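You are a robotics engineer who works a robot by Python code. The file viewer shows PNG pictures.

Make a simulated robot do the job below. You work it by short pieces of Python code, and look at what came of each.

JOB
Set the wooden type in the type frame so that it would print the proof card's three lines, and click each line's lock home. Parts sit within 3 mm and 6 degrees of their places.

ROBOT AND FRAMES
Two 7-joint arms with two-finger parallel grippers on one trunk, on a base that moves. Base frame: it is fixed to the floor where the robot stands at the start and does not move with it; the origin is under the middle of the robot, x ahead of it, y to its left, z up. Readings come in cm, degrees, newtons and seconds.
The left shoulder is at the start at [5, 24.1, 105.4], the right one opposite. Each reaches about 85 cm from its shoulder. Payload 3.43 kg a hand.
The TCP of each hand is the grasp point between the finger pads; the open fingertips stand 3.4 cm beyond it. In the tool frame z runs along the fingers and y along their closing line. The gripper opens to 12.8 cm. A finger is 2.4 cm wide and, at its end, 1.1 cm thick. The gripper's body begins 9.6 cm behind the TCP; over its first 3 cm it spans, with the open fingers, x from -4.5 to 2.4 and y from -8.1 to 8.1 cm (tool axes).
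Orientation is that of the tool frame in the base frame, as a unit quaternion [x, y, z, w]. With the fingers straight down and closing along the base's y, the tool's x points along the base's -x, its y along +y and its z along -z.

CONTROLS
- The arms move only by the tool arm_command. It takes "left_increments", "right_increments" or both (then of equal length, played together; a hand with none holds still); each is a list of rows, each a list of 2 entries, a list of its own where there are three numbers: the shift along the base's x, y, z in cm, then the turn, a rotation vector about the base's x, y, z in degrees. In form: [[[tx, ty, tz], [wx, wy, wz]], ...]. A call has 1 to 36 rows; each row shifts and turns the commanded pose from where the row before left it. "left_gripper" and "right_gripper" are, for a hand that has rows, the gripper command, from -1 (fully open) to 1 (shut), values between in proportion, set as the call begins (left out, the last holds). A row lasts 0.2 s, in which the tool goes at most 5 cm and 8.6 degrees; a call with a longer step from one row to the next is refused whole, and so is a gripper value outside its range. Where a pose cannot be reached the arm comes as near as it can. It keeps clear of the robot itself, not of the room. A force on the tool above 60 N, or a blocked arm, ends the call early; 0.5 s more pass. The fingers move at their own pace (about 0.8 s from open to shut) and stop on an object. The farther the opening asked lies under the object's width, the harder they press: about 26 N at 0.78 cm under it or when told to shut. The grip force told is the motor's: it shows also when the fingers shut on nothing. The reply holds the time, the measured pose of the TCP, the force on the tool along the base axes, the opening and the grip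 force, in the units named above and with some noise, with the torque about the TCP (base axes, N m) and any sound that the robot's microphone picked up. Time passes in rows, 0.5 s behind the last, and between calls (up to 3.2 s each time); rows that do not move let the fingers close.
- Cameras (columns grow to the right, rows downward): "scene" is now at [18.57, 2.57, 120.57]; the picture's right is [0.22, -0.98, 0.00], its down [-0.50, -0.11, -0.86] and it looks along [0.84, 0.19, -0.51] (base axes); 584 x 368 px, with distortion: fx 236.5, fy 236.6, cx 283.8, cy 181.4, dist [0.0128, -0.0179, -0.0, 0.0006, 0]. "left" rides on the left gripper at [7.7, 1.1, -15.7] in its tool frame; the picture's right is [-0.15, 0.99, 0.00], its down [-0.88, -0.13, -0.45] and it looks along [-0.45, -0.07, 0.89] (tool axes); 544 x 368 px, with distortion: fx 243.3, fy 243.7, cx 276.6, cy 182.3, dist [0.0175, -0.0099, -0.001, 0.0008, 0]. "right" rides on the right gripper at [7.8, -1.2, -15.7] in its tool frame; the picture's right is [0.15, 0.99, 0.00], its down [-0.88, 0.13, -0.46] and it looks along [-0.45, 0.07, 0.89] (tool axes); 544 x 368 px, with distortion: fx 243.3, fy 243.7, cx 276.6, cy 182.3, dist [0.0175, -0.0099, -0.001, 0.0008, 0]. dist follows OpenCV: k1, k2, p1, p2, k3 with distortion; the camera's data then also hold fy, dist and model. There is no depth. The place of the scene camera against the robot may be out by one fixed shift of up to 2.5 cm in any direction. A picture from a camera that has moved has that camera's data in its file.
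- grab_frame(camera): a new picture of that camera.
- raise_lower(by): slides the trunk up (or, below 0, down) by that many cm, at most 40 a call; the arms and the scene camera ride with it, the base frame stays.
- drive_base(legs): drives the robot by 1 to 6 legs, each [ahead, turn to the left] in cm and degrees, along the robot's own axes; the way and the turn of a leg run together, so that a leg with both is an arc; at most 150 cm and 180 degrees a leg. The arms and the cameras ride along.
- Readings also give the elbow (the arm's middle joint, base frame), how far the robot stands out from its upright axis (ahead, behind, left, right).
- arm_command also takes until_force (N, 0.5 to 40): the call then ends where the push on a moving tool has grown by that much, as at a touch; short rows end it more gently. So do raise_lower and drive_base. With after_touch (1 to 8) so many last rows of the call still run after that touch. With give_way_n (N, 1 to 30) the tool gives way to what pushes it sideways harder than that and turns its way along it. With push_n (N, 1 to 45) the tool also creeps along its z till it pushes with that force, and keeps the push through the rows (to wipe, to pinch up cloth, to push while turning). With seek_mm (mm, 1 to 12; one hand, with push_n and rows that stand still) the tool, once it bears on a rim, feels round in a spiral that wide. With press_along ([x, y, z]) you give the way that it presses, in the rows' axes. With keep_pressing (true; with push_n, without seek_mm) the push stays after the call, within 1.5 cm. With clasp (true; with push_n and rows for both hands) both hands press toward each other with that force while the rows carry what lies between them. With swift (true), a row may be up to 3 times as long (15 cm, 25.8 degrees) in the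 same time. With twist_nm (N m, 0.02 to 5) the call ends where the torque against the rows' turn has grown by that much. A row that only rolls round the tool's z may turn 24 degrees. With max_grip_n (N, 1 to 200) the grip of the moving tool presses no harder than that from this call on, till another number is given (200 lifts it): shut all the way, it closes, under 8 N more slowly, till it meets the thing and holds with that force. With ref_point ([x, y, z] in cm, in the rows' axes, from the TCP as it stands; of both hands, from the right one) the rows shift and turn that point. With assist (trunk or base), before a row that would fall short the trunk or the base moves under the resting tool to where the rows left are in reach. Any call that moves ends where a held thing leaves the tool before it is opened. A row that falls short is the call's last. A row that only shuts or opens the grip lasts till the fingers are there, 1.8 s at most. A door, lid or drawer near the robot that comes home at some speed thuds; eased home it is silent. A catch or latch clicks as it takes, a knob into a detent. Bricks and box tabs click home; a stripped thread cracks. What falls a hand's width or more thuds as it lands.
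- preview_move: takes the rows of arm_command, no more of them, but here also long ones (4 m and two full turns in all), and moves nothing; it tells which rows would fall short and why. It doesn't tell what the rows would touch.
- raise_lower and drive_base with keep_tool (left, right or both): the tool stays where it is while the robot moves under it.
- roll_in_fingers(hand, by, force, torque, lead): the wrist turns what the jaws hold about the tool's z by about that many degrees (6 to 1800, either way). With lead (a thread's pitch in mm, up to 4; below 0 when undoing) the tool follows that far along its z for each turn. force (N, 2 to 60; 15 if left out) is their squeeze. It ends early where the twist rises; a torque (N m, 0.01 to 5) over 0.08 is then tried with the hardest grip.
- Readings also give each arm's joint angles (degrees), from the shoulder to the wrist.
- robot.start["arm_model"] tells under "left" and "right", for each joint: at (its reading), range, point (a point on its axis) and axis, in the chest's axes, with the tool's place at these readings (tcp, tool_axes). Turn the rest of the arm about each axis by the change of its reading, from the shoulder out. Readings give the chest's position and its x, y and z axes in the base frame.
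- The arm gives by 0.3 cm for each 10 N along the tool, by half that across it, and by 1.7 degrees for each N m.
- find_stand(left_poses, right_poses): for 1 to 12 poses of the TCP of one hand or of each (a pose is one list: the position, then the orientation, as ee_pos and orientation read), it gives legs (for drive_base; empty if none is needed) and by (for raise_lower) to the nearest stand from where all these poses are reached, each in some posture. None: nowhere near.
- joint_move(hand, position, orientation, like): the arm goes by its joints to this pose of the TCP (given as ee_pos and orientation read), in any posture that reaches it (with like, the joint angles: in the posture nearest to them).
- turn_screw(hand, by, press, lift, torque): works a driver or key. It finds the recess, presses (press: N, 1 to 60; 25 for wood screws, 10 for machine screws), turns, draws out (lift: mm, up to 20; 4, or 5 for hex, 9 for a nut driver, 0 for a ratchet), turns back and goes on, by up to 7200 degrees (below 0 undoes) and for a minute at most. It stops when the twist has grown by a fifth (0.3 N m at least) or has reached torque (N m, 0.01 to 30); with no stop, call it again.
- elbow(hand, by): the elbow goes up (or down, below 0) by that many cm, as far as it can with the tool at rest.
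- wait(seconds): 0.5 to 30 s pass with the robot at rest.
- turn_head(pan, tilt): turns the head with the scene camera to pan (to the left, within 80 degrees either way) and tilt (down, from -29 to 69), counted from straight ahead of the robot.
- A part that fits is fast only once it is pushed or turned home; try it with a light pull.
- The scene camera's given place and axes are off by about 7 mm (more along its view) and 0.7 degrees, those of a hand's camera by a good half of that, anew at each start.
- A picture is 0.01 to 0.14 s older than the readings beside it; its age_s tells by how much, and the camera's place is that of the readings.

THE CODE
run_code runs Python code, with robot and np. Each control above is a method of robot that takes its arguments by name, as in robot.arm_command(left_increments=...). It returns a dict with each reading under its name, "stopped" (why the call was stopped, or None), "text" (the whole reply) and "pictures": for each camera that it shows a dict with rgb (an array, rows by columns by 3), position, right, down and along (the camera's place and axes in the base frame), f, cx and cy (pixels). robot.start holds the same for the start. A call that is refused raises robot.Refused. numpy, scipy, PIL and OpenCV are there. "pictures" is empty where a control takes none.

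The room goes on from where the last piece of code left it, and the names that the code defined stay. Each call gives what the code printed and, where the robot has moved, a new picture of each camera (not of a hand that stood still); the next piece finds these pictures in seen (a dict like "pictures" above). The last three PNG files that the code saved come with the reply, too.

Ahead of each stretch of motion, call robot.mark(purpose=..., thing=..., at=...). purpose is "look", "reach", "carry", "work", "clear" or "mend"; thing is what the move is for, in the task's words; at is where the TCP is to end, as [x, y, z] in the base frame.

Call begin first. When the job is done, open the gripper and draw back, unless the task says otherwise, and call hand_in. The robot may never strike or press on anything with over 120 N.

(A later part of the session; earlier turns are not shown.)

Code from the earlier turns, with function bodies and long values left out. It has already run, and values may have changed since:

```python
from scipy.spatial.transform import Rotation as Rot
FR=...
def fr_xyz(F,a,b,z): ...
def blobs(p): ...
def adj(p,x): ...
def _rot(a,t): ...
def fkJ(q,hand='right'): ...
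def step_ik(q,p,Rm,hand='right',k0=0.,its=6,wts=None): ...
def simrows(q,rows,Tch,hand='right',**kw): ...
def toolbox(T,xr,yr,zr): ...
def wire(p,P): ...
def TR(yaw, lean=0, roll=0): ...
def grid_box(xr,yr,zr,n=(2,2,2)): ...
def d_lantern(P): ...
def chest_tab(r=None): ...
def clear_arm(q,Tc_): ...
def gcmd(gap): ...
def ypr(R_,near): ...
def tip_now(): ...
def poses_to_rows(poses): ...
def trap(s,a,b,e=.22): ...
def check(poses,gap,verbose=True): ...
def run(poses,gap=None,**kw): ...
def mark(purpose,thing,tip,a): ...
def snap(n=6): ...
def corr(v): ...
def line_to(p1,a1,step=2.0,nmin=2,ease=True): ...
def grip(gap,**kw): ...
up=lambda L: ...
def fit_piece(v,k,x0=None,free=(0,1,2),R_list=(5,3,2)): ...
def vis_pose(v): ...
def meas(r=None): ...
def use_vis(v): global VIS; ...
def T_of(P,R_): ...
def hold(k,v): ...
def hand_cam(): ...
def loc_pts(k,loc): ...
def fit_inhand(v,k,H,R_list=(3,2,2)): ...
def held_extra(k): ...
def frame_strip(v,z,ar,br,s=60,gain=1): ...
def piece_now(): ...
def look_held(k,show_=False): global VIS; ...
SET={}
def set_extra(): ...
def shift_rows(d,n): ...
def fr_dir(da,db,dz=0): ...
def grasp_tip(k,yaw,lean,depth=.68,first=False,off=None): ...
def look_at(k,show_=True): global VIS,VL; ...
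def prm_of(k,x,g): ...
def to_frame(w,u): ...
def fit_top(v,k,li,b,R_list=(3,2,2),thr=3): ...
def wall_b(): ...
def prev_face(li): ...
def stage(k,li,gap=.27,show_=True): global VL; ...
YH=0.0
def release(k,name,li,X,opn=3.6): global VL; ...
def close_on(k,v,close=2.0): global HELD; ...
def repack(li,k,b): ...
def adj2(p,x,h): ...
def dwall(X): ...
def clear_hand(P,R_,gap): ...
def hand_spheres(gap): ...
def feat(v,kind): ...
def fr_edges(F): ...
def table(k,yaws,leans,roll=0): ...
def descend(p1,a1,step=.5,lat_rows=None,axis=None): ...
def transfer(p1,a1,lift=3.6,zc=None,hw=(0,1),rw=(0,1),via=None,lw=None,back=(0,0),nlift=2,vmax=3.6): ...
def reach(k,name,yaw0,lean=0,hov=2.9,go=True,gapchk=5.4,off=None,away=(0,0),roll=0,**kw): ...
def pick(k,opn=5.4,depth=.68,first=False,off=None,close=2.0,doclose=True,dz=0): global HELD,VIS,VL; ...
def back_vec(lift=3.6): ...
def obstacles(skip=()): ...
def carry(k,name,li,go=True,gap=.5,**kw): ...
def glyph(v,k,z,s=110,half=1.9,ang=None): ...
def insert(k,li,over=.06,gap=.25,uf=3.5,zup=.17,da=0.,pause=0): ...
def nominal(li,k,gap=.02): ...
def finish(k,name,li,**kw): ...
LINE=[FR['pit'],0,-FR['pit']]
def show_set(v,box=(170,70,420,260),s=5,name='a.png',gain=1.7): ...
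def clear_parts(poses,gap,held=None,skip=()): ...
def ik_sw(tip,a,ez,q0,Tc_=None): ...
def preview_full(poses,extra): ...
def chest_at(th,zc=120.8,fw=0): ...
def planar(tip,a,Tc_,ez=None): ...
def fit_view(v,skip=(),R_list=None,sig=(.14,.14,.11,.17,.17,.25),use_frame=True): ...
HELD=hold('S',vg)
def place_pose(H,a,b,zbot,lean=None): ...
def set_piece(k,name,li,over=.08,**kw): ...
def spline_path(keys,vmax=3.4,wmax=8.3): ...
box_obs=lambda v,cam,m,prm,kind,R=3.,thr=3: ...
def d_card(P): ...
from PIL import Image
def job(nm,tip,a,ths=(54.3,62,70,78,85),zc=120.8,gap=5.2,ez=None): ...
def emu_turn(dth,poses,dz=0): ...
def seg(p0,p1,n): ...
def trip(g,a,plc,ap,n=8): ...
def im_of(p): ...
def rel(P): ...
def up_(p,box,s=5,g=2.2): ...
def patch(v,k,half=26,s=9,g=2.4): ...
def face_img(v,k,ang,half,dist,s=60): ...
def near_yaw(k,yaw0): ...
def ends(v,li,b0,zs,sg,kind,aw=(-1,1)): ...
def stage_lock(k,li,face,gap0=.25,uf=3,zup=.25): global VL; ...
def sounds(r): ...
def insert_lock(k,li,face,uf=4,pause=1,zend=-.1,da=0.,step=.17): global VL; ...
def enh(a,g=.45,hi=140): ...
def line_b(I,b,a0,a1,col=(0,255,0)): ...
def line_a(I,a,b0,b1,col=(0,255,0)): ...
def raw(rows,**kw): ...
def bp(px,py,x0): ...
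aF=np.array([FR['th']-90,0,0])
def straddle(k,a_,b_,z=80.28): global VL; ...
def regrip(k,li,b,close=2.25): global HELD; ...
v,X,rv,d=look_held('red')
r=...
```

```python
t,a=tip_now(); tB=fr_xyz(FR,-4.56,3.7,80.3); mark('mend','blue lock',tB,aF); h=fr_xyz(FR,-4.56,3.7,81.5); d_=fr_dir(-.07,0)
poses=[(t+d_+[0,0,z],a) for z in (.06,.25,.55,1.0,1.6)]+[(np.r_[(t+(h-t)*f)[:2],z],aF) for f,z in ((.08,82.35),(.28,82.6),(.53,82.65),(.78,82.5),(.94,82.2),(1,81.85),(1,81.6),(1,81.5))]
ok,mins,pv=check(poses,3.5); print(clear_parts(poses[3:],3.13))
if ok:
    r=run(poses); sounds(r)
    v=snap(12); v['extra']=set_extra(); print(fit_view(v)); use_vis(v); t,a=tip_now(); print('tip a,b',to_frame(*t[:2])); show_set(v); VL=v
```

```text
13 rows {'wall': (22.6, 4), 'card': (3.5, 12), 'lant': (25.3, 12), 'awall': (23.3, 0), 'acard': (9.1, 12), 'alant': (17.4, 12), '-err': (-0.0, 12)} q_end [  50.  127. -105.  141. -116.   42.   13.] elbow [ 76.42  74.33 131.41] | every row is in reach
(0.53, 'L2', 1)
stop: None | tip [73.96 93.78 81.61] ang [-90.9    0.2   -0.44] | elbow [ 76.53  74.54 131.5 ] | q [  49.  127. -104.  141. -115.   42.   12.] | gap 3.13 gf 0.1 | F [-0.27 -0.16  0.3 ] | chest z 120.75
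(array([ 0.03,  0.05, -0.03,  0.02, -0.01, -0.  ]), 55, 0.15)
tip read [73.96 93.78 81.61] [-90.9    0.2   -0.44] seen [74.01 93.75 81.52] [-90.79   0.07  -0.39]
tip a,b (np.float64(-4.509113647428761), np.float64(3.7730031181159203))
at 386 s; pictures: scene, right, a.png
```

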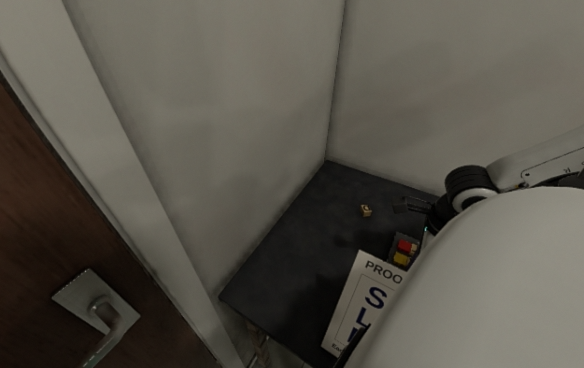

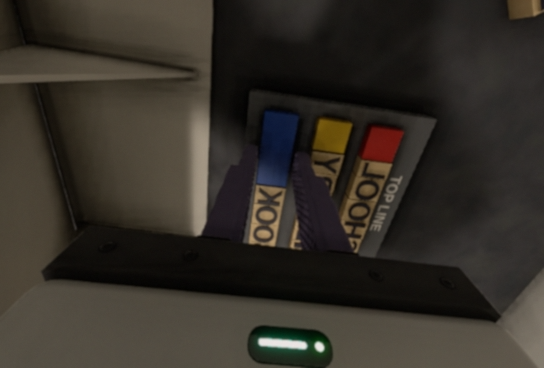

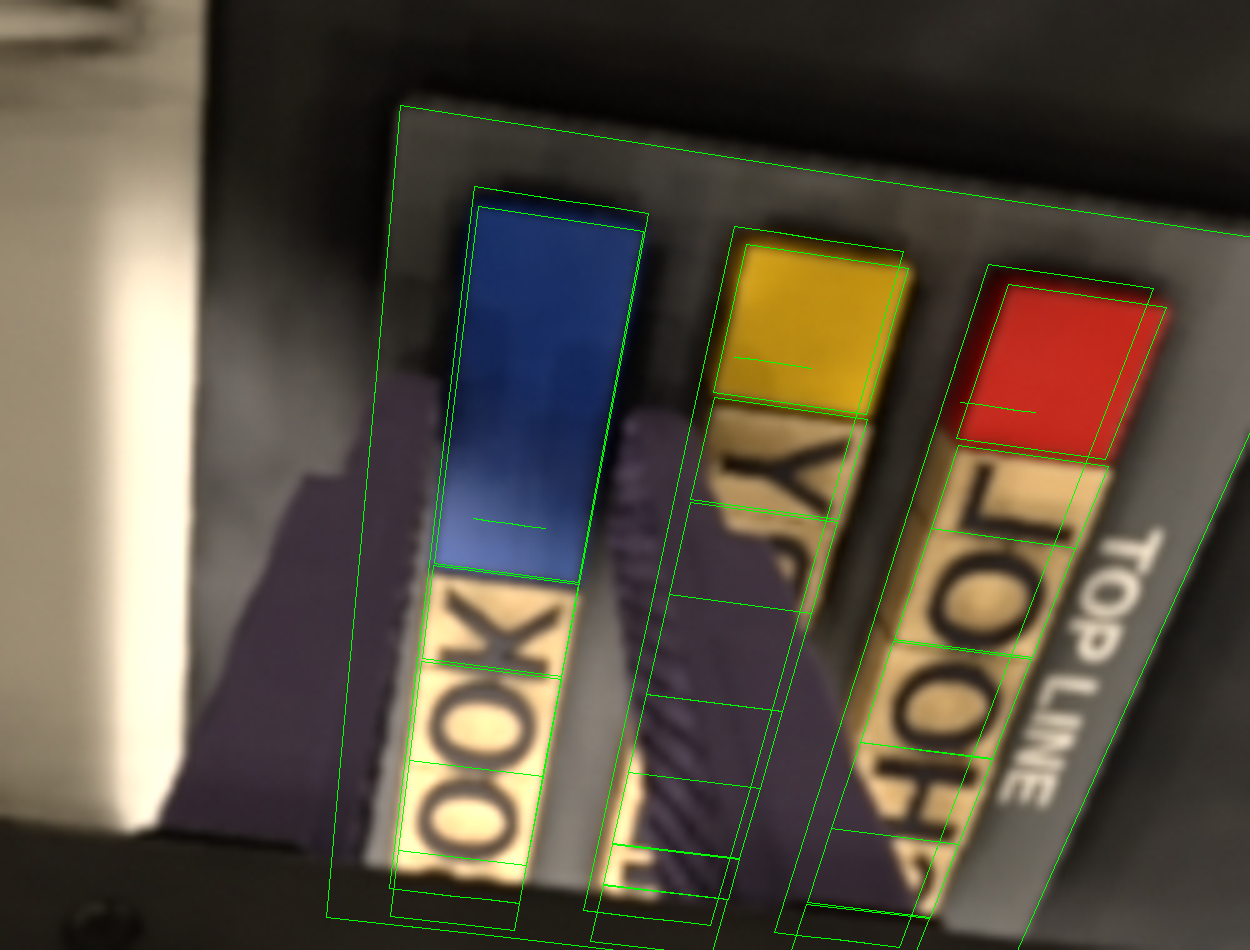

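```python
tip=fr_xyz(FR,-4.55,3.72,80.24); r=run(descend(tip,aF,step=.2,lat_rows=2),3.45,until_force=2.5); sounds(r)
v=snap(12); v['extra']=set_extra(); print(fit_view(v)); use_vis(v); t,a=tip_now(); ab=to_frame(*t[:2]); print('tip a,b',ab); show_set(v,name='b.png')
if not r['stopped'] and abs(ab[0]+4.53)<.15 and t[2]<80.42:
    r=regrip('blue',2,4.39)
    if 2.55<r['right_finger_gap']<2.9 and r['right_grasp_force']>8:
        keepS=SET.pop('blue')
        r=raw(up([.04,.05,.05,.05,.06,.1,.18,.26,.26,.18,.07]),until_force=3); v,X,rv,d=look_held('blue',True)
```

```text
stop: None | tip [73.77 93.67 80.44] ang [-90.9   -0.11   0.04] | elbow [ 77.1   74.73 130.41] | q [  50.  125. -108.  140. -120.   41.   16.] | gap 3.42 gf 0.0 | F [-0.75 -0.54  0.1 ] | chest z 120.75
(array([-0.01, -0.02,  0.09, -0.04, -0.04,  0.07]), 56, 0.12)
tip read [73.77 93.67 80.44] [-90.9   -0.11   0.04] seen [73.78 93.62 80.17] [-90.8   -0.02   0.23]
tip a,b (np.float64(-4.737245473639064), np.float64(3.6338445500017))
at 388 s; pictures: scene, right, b.png
```

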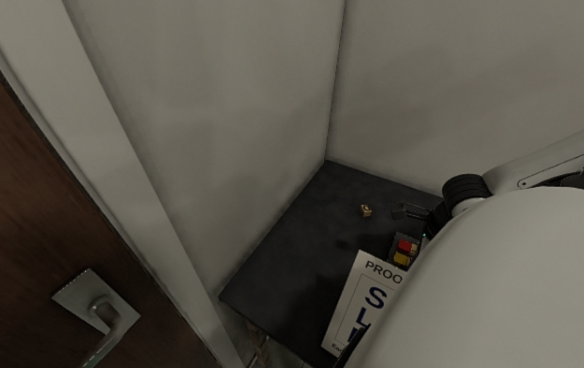

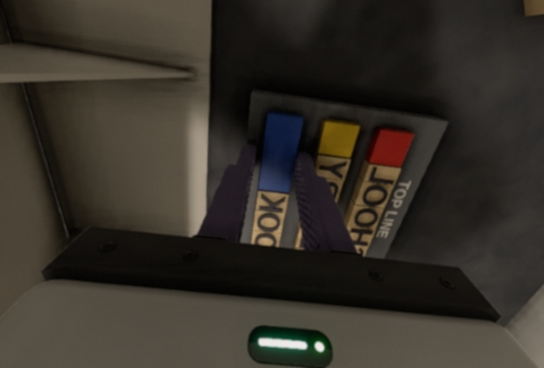

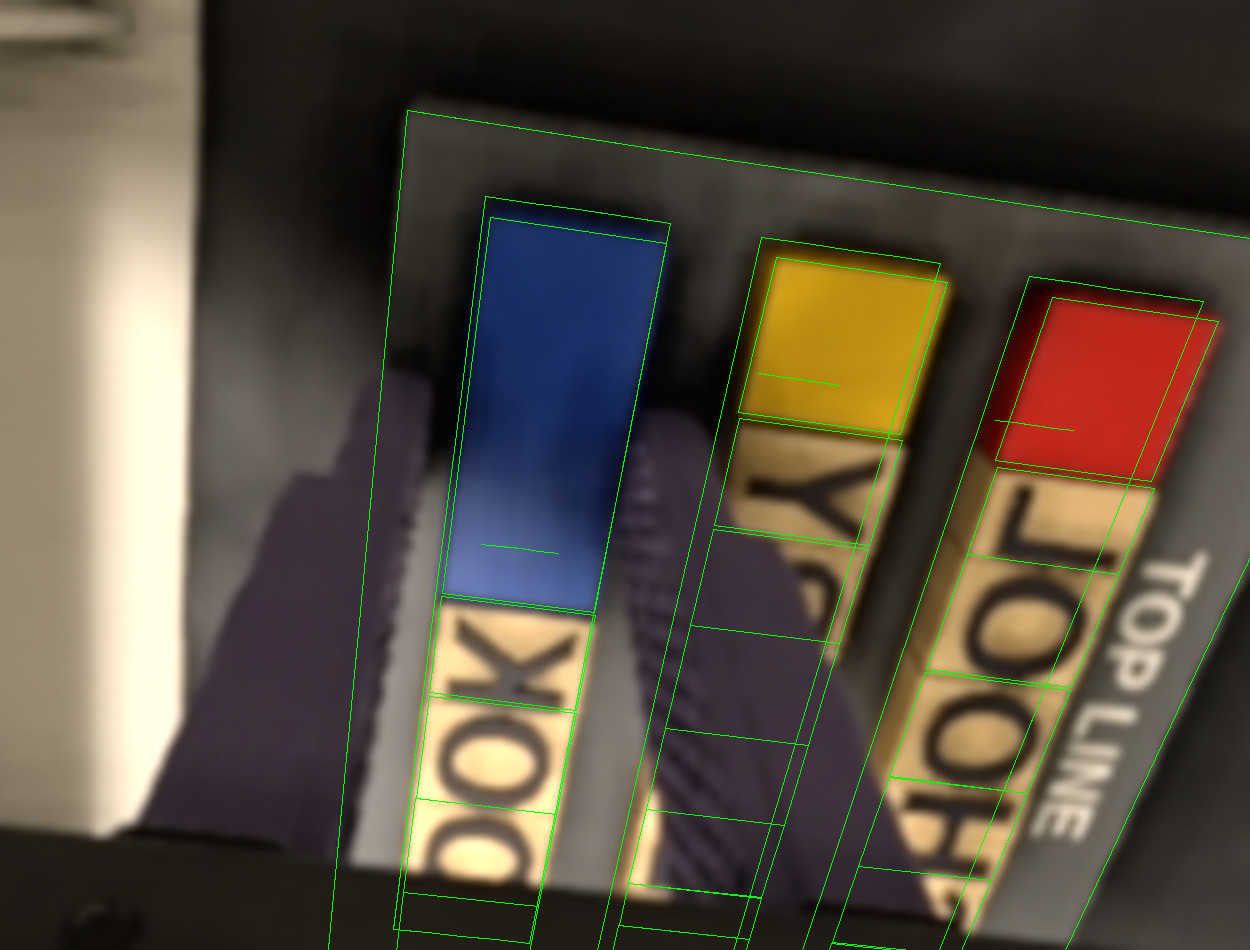

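```python
r=raw(shift_rows(fr_dir(.17,0),1))
v=snap(12); v['extra']=set_extra(); print(fit_view(v)); use_vis(v); t,a=tip_now(); ab=to_frame(*t[:2]); print('tip a,b',ab)
if abs(ab[0]+4.53)<.11:
    r=regrip('blue',2,4.39)
    if 2.55<r['right_finger_gap']<2.9 and r['right_grasp_force']>8:
        keepS=SET.pop('blue')
        r=raw(up([.04,.05,.05,.05,.06,.1,.18,.26,.26,.18,.07]),until_force=3); v,X,rv,d=look_held('blue',True)
```

```text
stop:  | tip [74.   93.68 80.24] [-90.9   -0.11   0.04] | gap 3.42 gf 0.1 | F [-0.14 -0.01  0.3 ] mean None
(array([-0.03, -0.05, -0.05, -0.02,  0.05, -0.01]), 56, 0.16)
tip read [74.   93.68 80.24] [-90.9   -0.11   0.04] seen [73.94 93.6  80.2 ] [-90.76  -0.06   0.04]
tip a,b (np.float64(-4.574566404856795), np.float64(3.616083253715078))
grip: stop None tip [74.01 93.68 80.24] [-90.75  -0.11   0.04] gap 2.7 gf 15.5 F [0.75 0.54 0.3 ]
    left_mean force : [-0.2, 0.09, -0.03]
    right_mean force : [-0.05, -0.08, -0.16]
tip read [74.01 93.68 80.24] [-90.75  -0.11   0.04] seen [74.01 93.65 80.2 ] [-90.71  -0.1    0.13]
held [0.72 0.   4.76]
stop:  | tip [74.16 93.66 81.8 ] [-90.9   -0.11   0.04] | gap 2.7 gf 15.8 | F [-0.61 -0.39 -0.9 ] mean None
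fit (array([ 0.04,  0.02, -0.09,  0.03,  0.03,  0.05]), 50, 0.15) inhand [ 0.01 -0.02] {'L': (74, -0.04), 'R': (74, -0.1), 'near': (29, -0.55), 'far': (23, -0.44)} 
  piece a,b,zbot [-4.46  4.41 80.15] rot [-0.05 -0.03 -0.03]
at 392 s; pictures: scene, right, a.png
```

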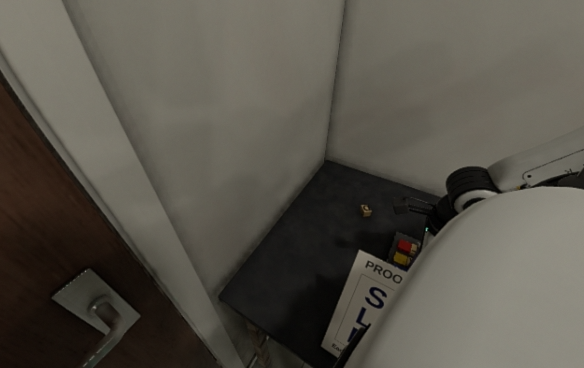

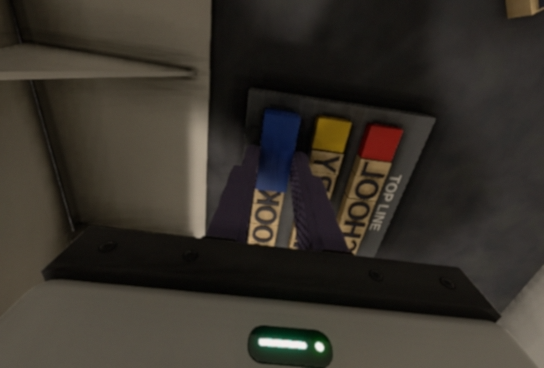

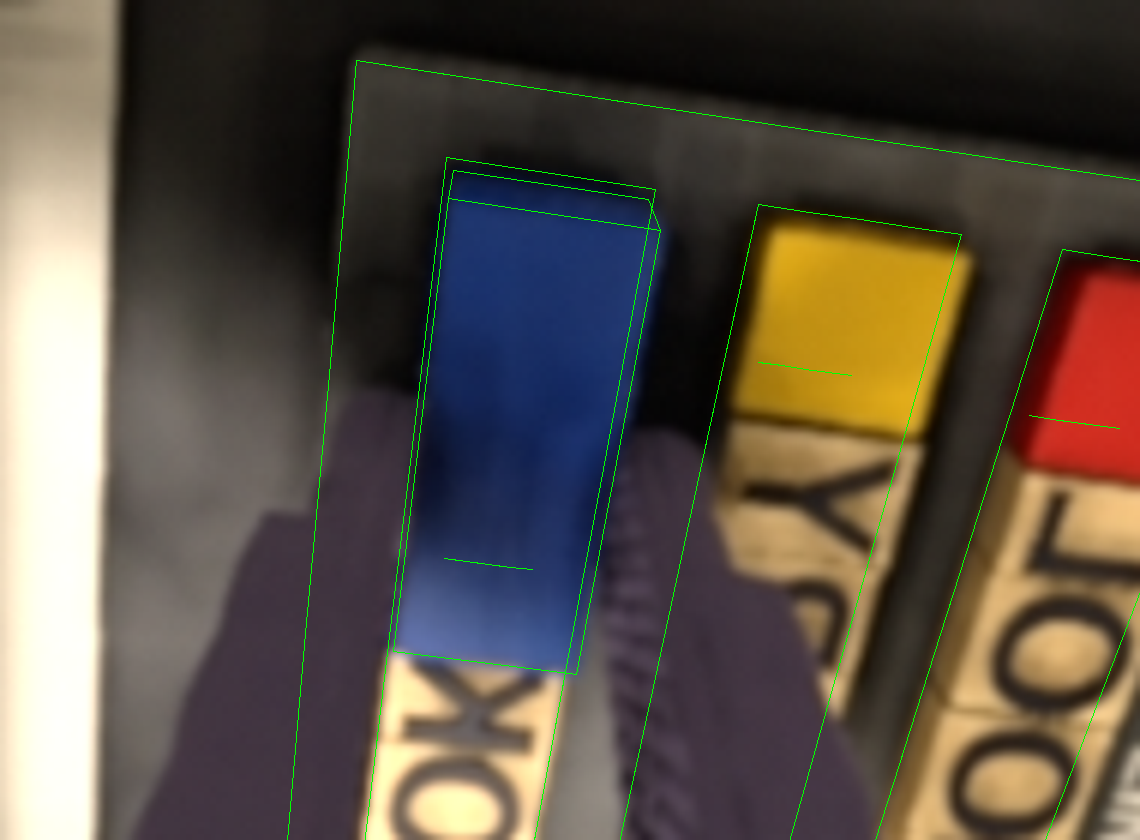

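```python
X=insert_lock('blue',2,1.05,pause=0,da=.035,uf=4.5,zend=-.22,step=.16)
```

```text
rows 11
stop: stopped in row 11 (right hand): the force on the tool changed by as much as was asked; the commanded pose now lies on the row's line, as far along as the tool got | tip [74.1  93.63 80.31] ang [-90.75  -0.21   0.08] | elbow [ 77.25  75.14 130.58] | q [  49.  125. -107.  140. -120.   40.   16.] | gap 2.7 gf 15.9 | F [0.55 0.32 0.1 ] | chest z 120.74
    heard : snap
    stopped in row 11 (right hand) : the force on the tool changed by as much as was asked; the commanded pose now lies on the row's line, as far along as the tool got
   >> heard: snap
fit (array([ 0.07,  0.01, -0.05,  0.02, -0.01,  0.06]), 52, 0.14) inhand [-0.15 -0.02] {'L': (73, -0.11), 'R': (73, -0.13), 'near': (25, 0.98), 'far': (27, -0.18)} 
  piece a,b,zbot [-4.5   4.41 78.86] rot [ 0.04 -0.24 -0.02]
  right face 1.07 left end 7.74  over floor 0.08
at 395 s; pictures: scene, right, a.png
```

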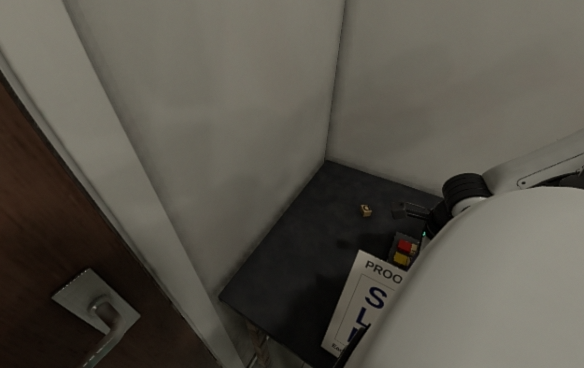

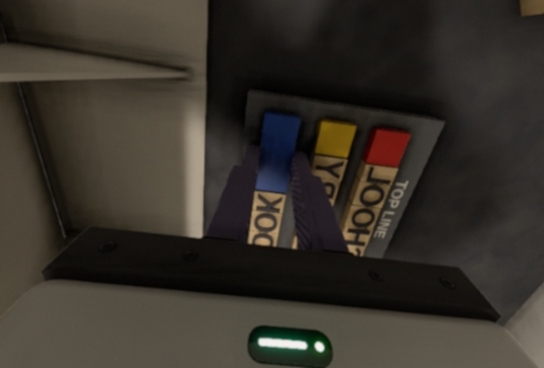

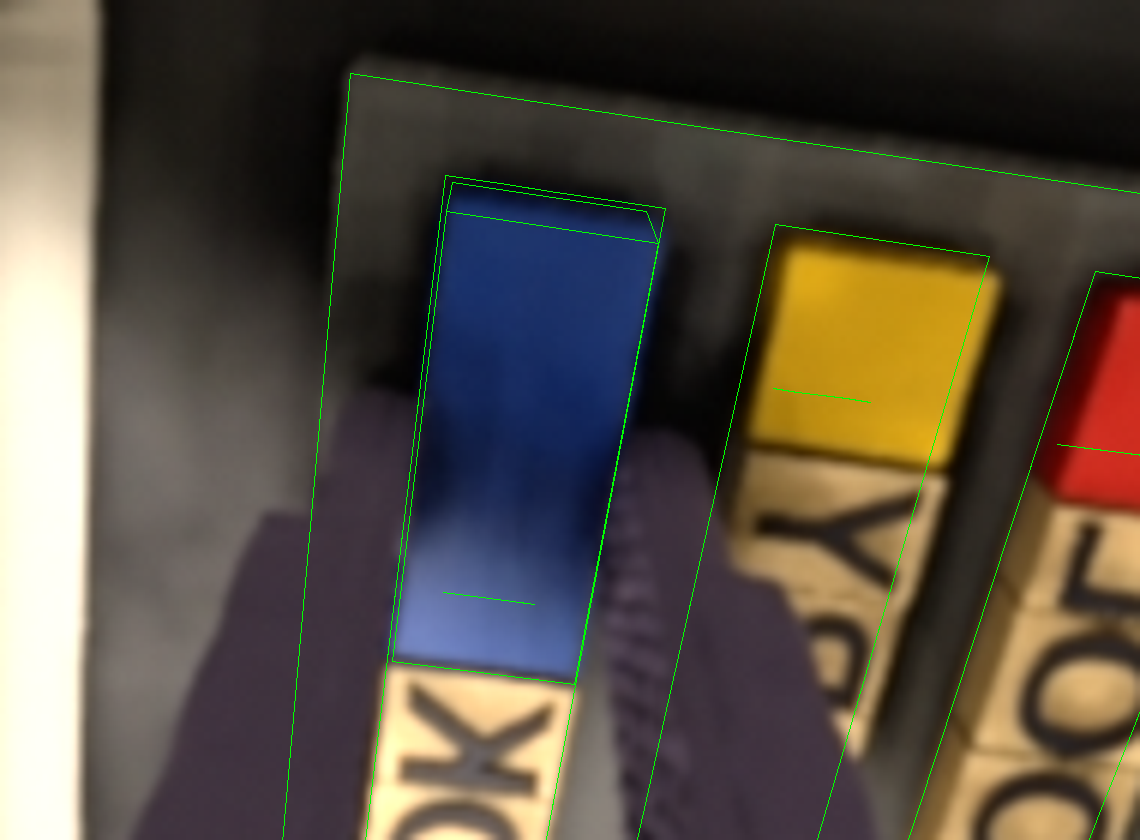

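```python
r=raw(up([.05,.05,.04,.04,.04,.04,.04]),until_force=3); v,X,rv,d=look_held('blue')
if r['stopped'] and X[2]<FR['zf']+.2 and 'heard' not in r:
    t,a=tip_now(); mark('clear','blue lock',t+[0,0,3],a)
    r=grip(3.15); sounds(r); SET['blue']=(2,float(X[1]))
    v=snap(12); v['extra']=set_extra(); print(fit_view(v)); use_vis(v); t,a=tip_now(); print('tip a,b',to_frame(*t[:2])); show_set(v); VL=v
```

```text
stop: stopped in row 2 (right hand): the force | tip [74.1  93.63 80.31] [-90.75  -0.21   0.08] | gap 2.7 gf 15.5 | F [-0.03 -0.64 -0.4 ] mean None
fit (array([ 0.07,  0.01, -0.06,  0.01, -0.01,  0.07]), 54, 0.14) inhand [-0.15 -0.02] {'L': (73, 0.01), 'R': (73, -0.15), 'near': (26, 0.98), 'far': (27, -0.15)} 
  piece a,b,zbot [-4.49  4.41 78.86] rot [ 0.03 -0.23 -0.01]
grip: stop None tip [74.11 93.63 80.31] [-90.75  -0.18   0.19] gap 3.13 gf 0.0 F [-0.02  0.28 -0.5 ]
    left_mean force : [0.33, -0.3, 0.09]
    right_mean force : [-0.33, 0.32, -0.15]
(array([ 0.07,  0.01, -0.05,  0.01, -0.01,  0.09]), 53, 0.13)
tip read [74.11 93.63 80.31] [-90.75  -0.18   0.19] seen [74.02 93.66 80.23] [-90.78  -0.14   0.25]
tip a,b (np.float64(-4.492440151134213), np.float64(3.6829938028326454))
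at 396 s; pictures: scene, right, a.png
```

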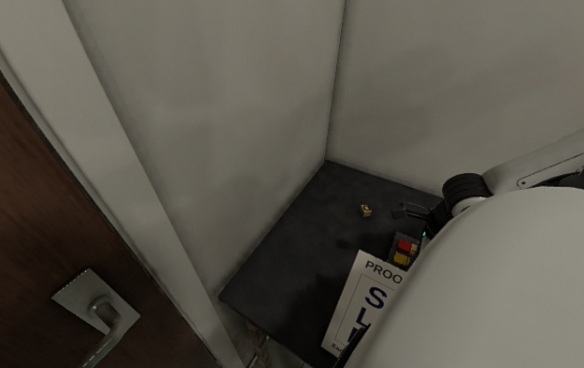

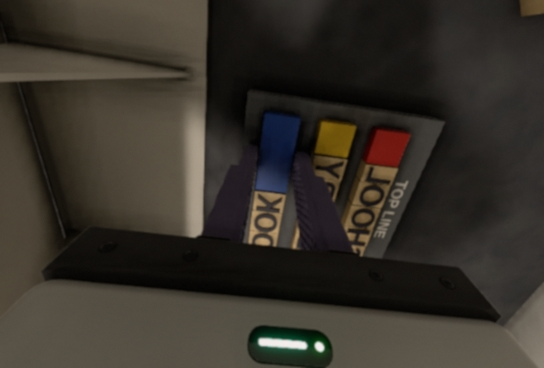

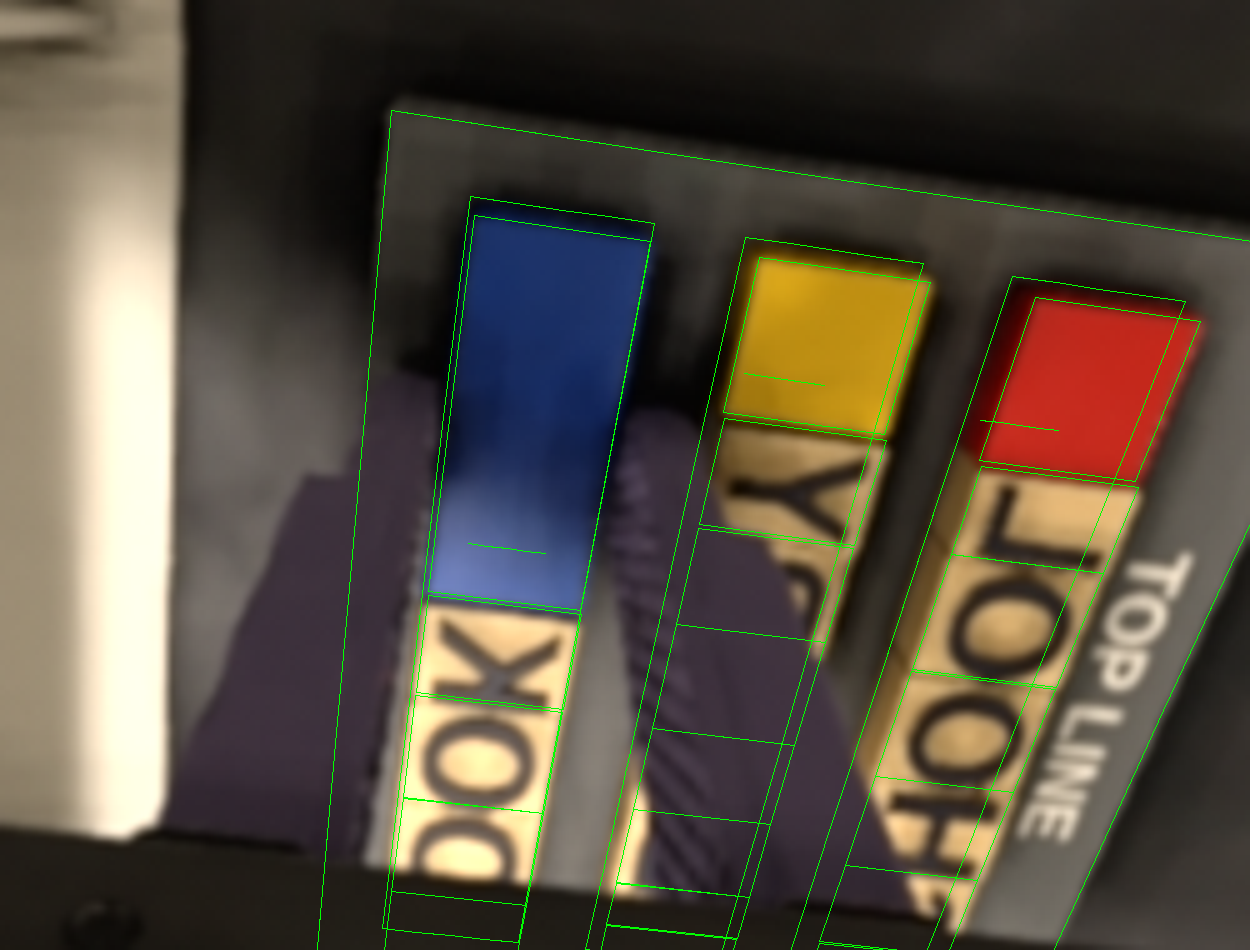

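```python
t,a=tip_now(); tE=np.array([82.,89.,92.]); mark('clear','type frame',tE,aF)
poses=[(t+[0,0,z],a) for z in (.08,.28,.6,1.05,1.8)]+[(t+[.2,0,2.7],a),(t+[.5,0,3.3],a)]
r=run(poses); sounds(r)
if not r['stopped']:
    poses=transfer(tE,aF,lift=0,hw=(0,1),vmax=2.8); ok,mins,pv=check(poses,12.8)
    if ok:
        r=run(poses,12.8); sounds(r)
        v=snap(16); v['extra']=set_extra(); print(fit_view(v)); vF=v
        img,aa,bb=frame_strip(v,FR['zf']+2.2,(-9,10),(-10.5,10.5),55,1.5); I=np.clip(img,0,255).astype(np.uint8)
        Image.fromarray(I).save('a.png'); Image.fromarray(I[:,::-1]).save('b.png'); show_set(v,(170,60,400,250),5,'c.png',1.5)
```

```text
stop: None | tip [74.48 93.64 83.46] ang [-90.75  -0.18   0.19] | elbow [ 74.82  73.78 133.31] | q [  47.  131. -100.  142. -110.   42.    8.] | gap 3.13 gf 0.1 | F [-0.5   0.04  0.3 ] | chest z 120.74
8 rows {'wall': (21.9, 7), 'card': (1.2, 0), 'lant': (21.0, 7), 'awall': (23.9, 7), 'acard': (11.3, 0), 'alant': (17.6, 7), '-err': (-0.8, 7)} q_end [ 61. 146. -90. 130. -81.  64. -28.] elbow [ 68.08  67.43 132.75] | right hand would fall short: row 7 (row 7: joint 2 at its end (1 is at the shoulder); short by 0.8 cm and 0.0 degrees; another posture of the arm reaches the last pose; with assist the robot looks for a place from which the rows are in reach)
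at 398 s; pictures: scene, right
```

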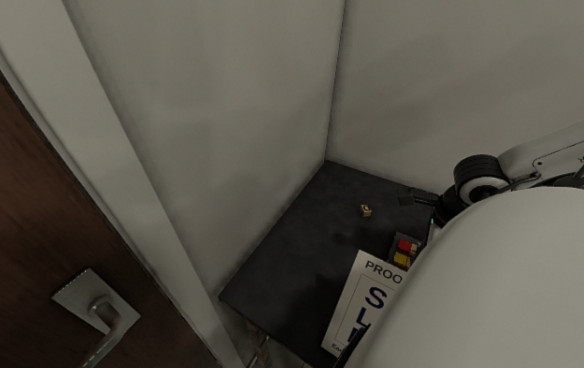

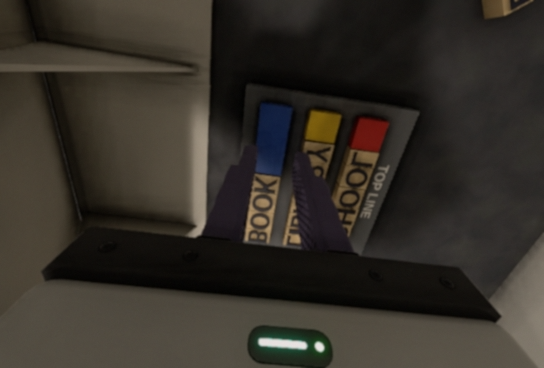

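```python
tE=np.array([83.,95.,93.]); mark('clear','type frame',tE,aF)
poses=transfer(tE,aF,lift=0,hw=(0,.9),vmax=3.0); ok,mins,pv=check(poses,12.8)
print([round(clear_hand(np.array(t)-3.4*TR(*a_).as_matrix()[:,2],TR(*a_),12.8)['card'],1) for t,a_ in poses])
if ok:
    r=run(poses,12.8); sounds(r)
    v=snap(16); v['extra']=set_extra(); print(fit_view(v)); vF=v
    img,aa,bb=frame_strip(v,FR['zf']+2.2,(-9,10),(-10.5,10.5),50,1.5); I=np.clip(img,0,255).astype(np.uint8)
    Image.fromarray(I).save('a.png'); Image.fromarray(I[:,::-1]).save('b.png'); show_set(v,(150,60,380,250),5,'c.png',1.5)
```

```text
8 rows {'wall': (21.0, 6), 'card': (1.3, 0), 'lant': (25.2, 0), 'awall': (23.5, 7), 'acard': (11.4, 0), 'alant': (18.8, 0), '-err': (-0.0, 7)} q_end [ 48. 140. -79. 129. -75.  57. -22.] elbow [ 71.55  72.07 136.05] | every row is in reach
[1.3, 2.7, 4.9, 7.4, 9.1, 10.4, 10.9, 10.9]
stop: None | tip [83.16 94.93 93.05] ang [-90.75  -0.21   0.08] | elbow [ 71.35  72.29 136.14] | q [ 48. 140. -79. 129. -75.  57. -22.] | gap 12.79 gf 0.0 | F [-1.05  0.93 -0.3 ] | chest z 120.78
(array([-0.  ,  0.05, -0.04, -0.02,  0.02,  0.15]), 135, 0.16)
at 400 s; pictures: scene, right, a.png, b.png, c.png
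```

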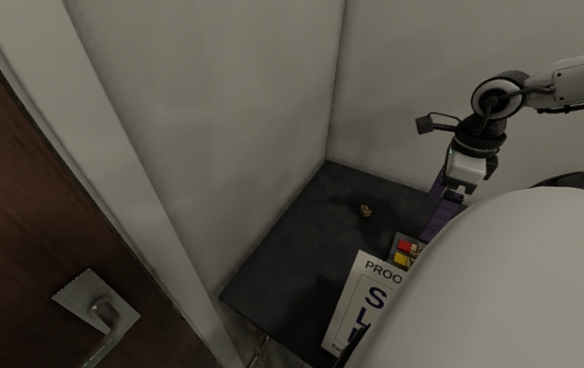

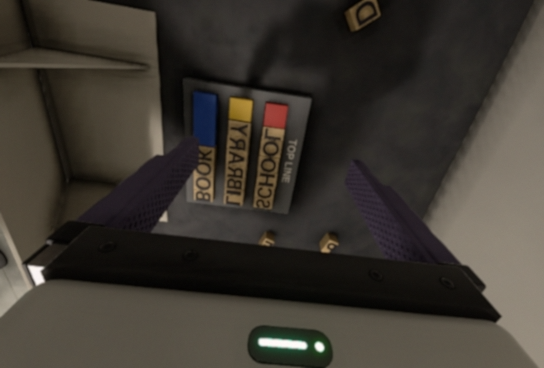

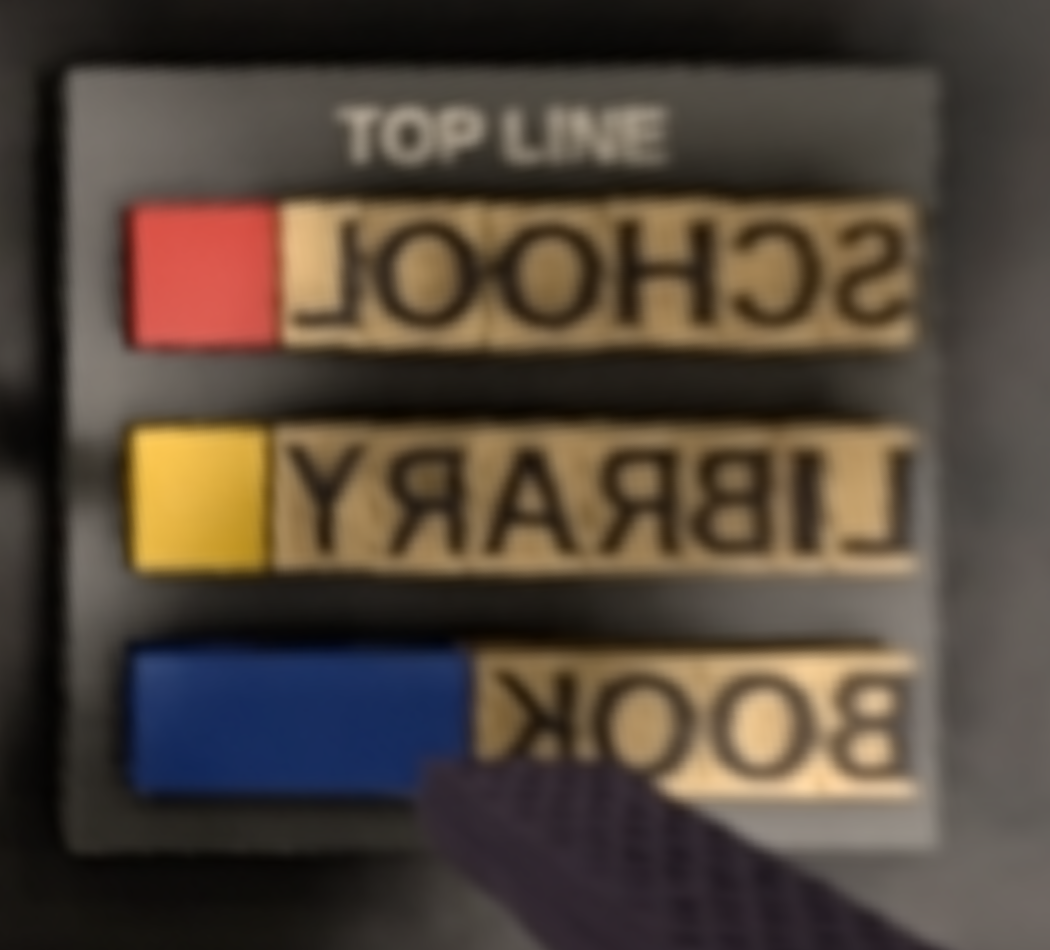

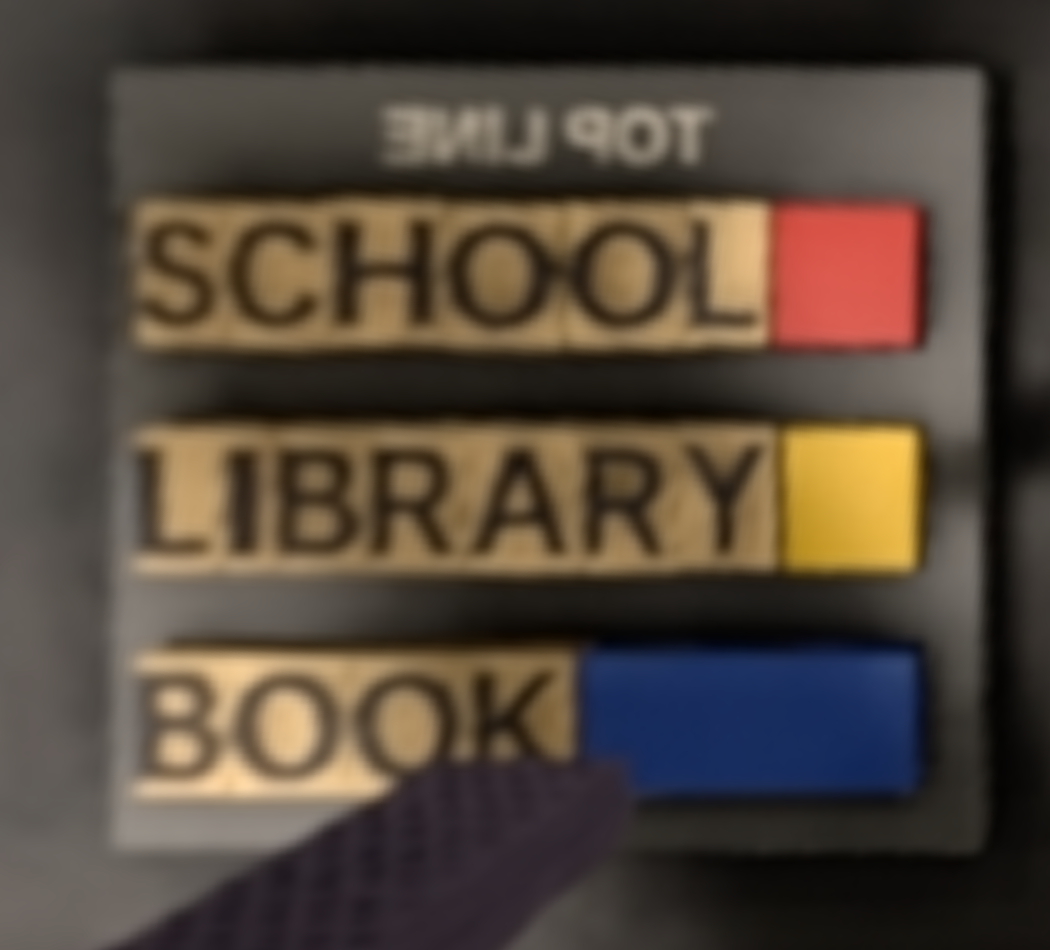

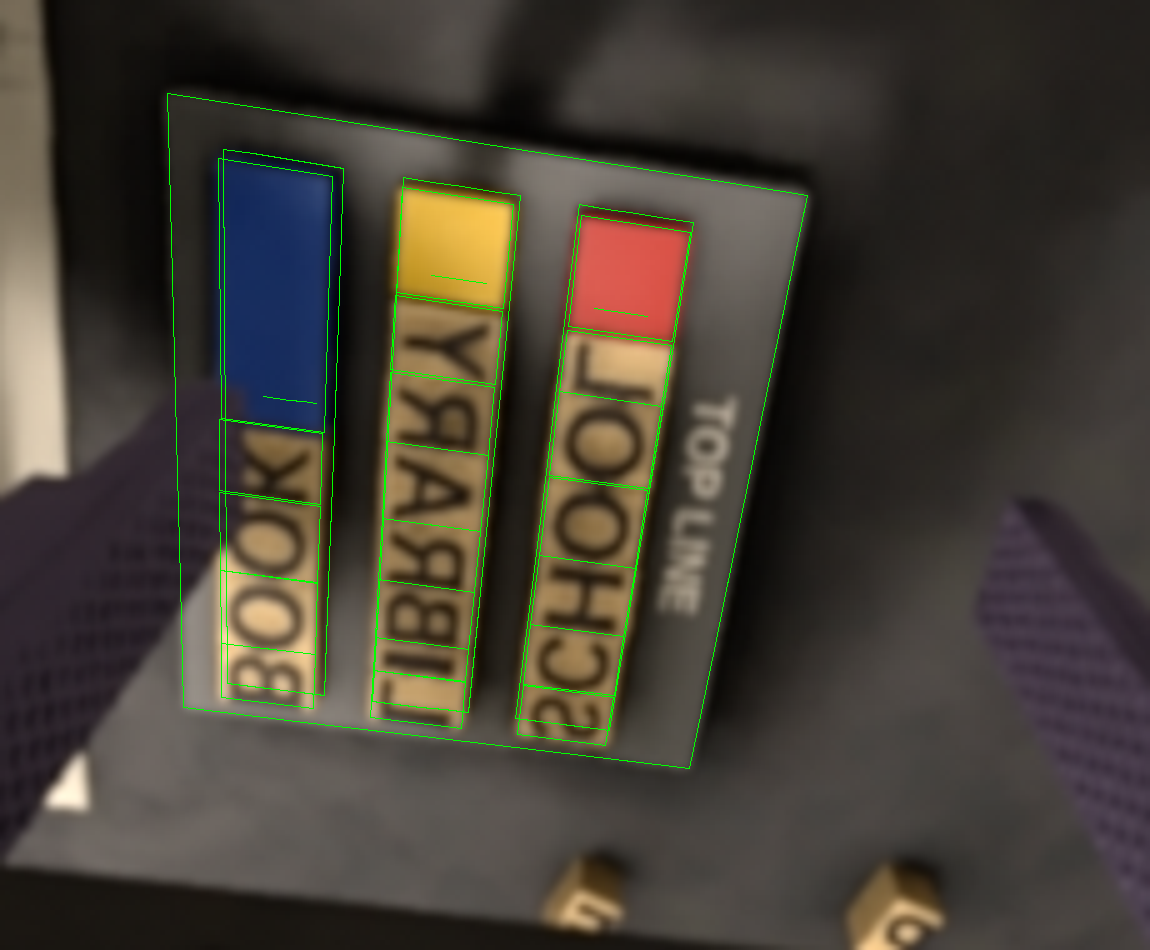

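Request:
hand_in()

```text
Handed in.
```

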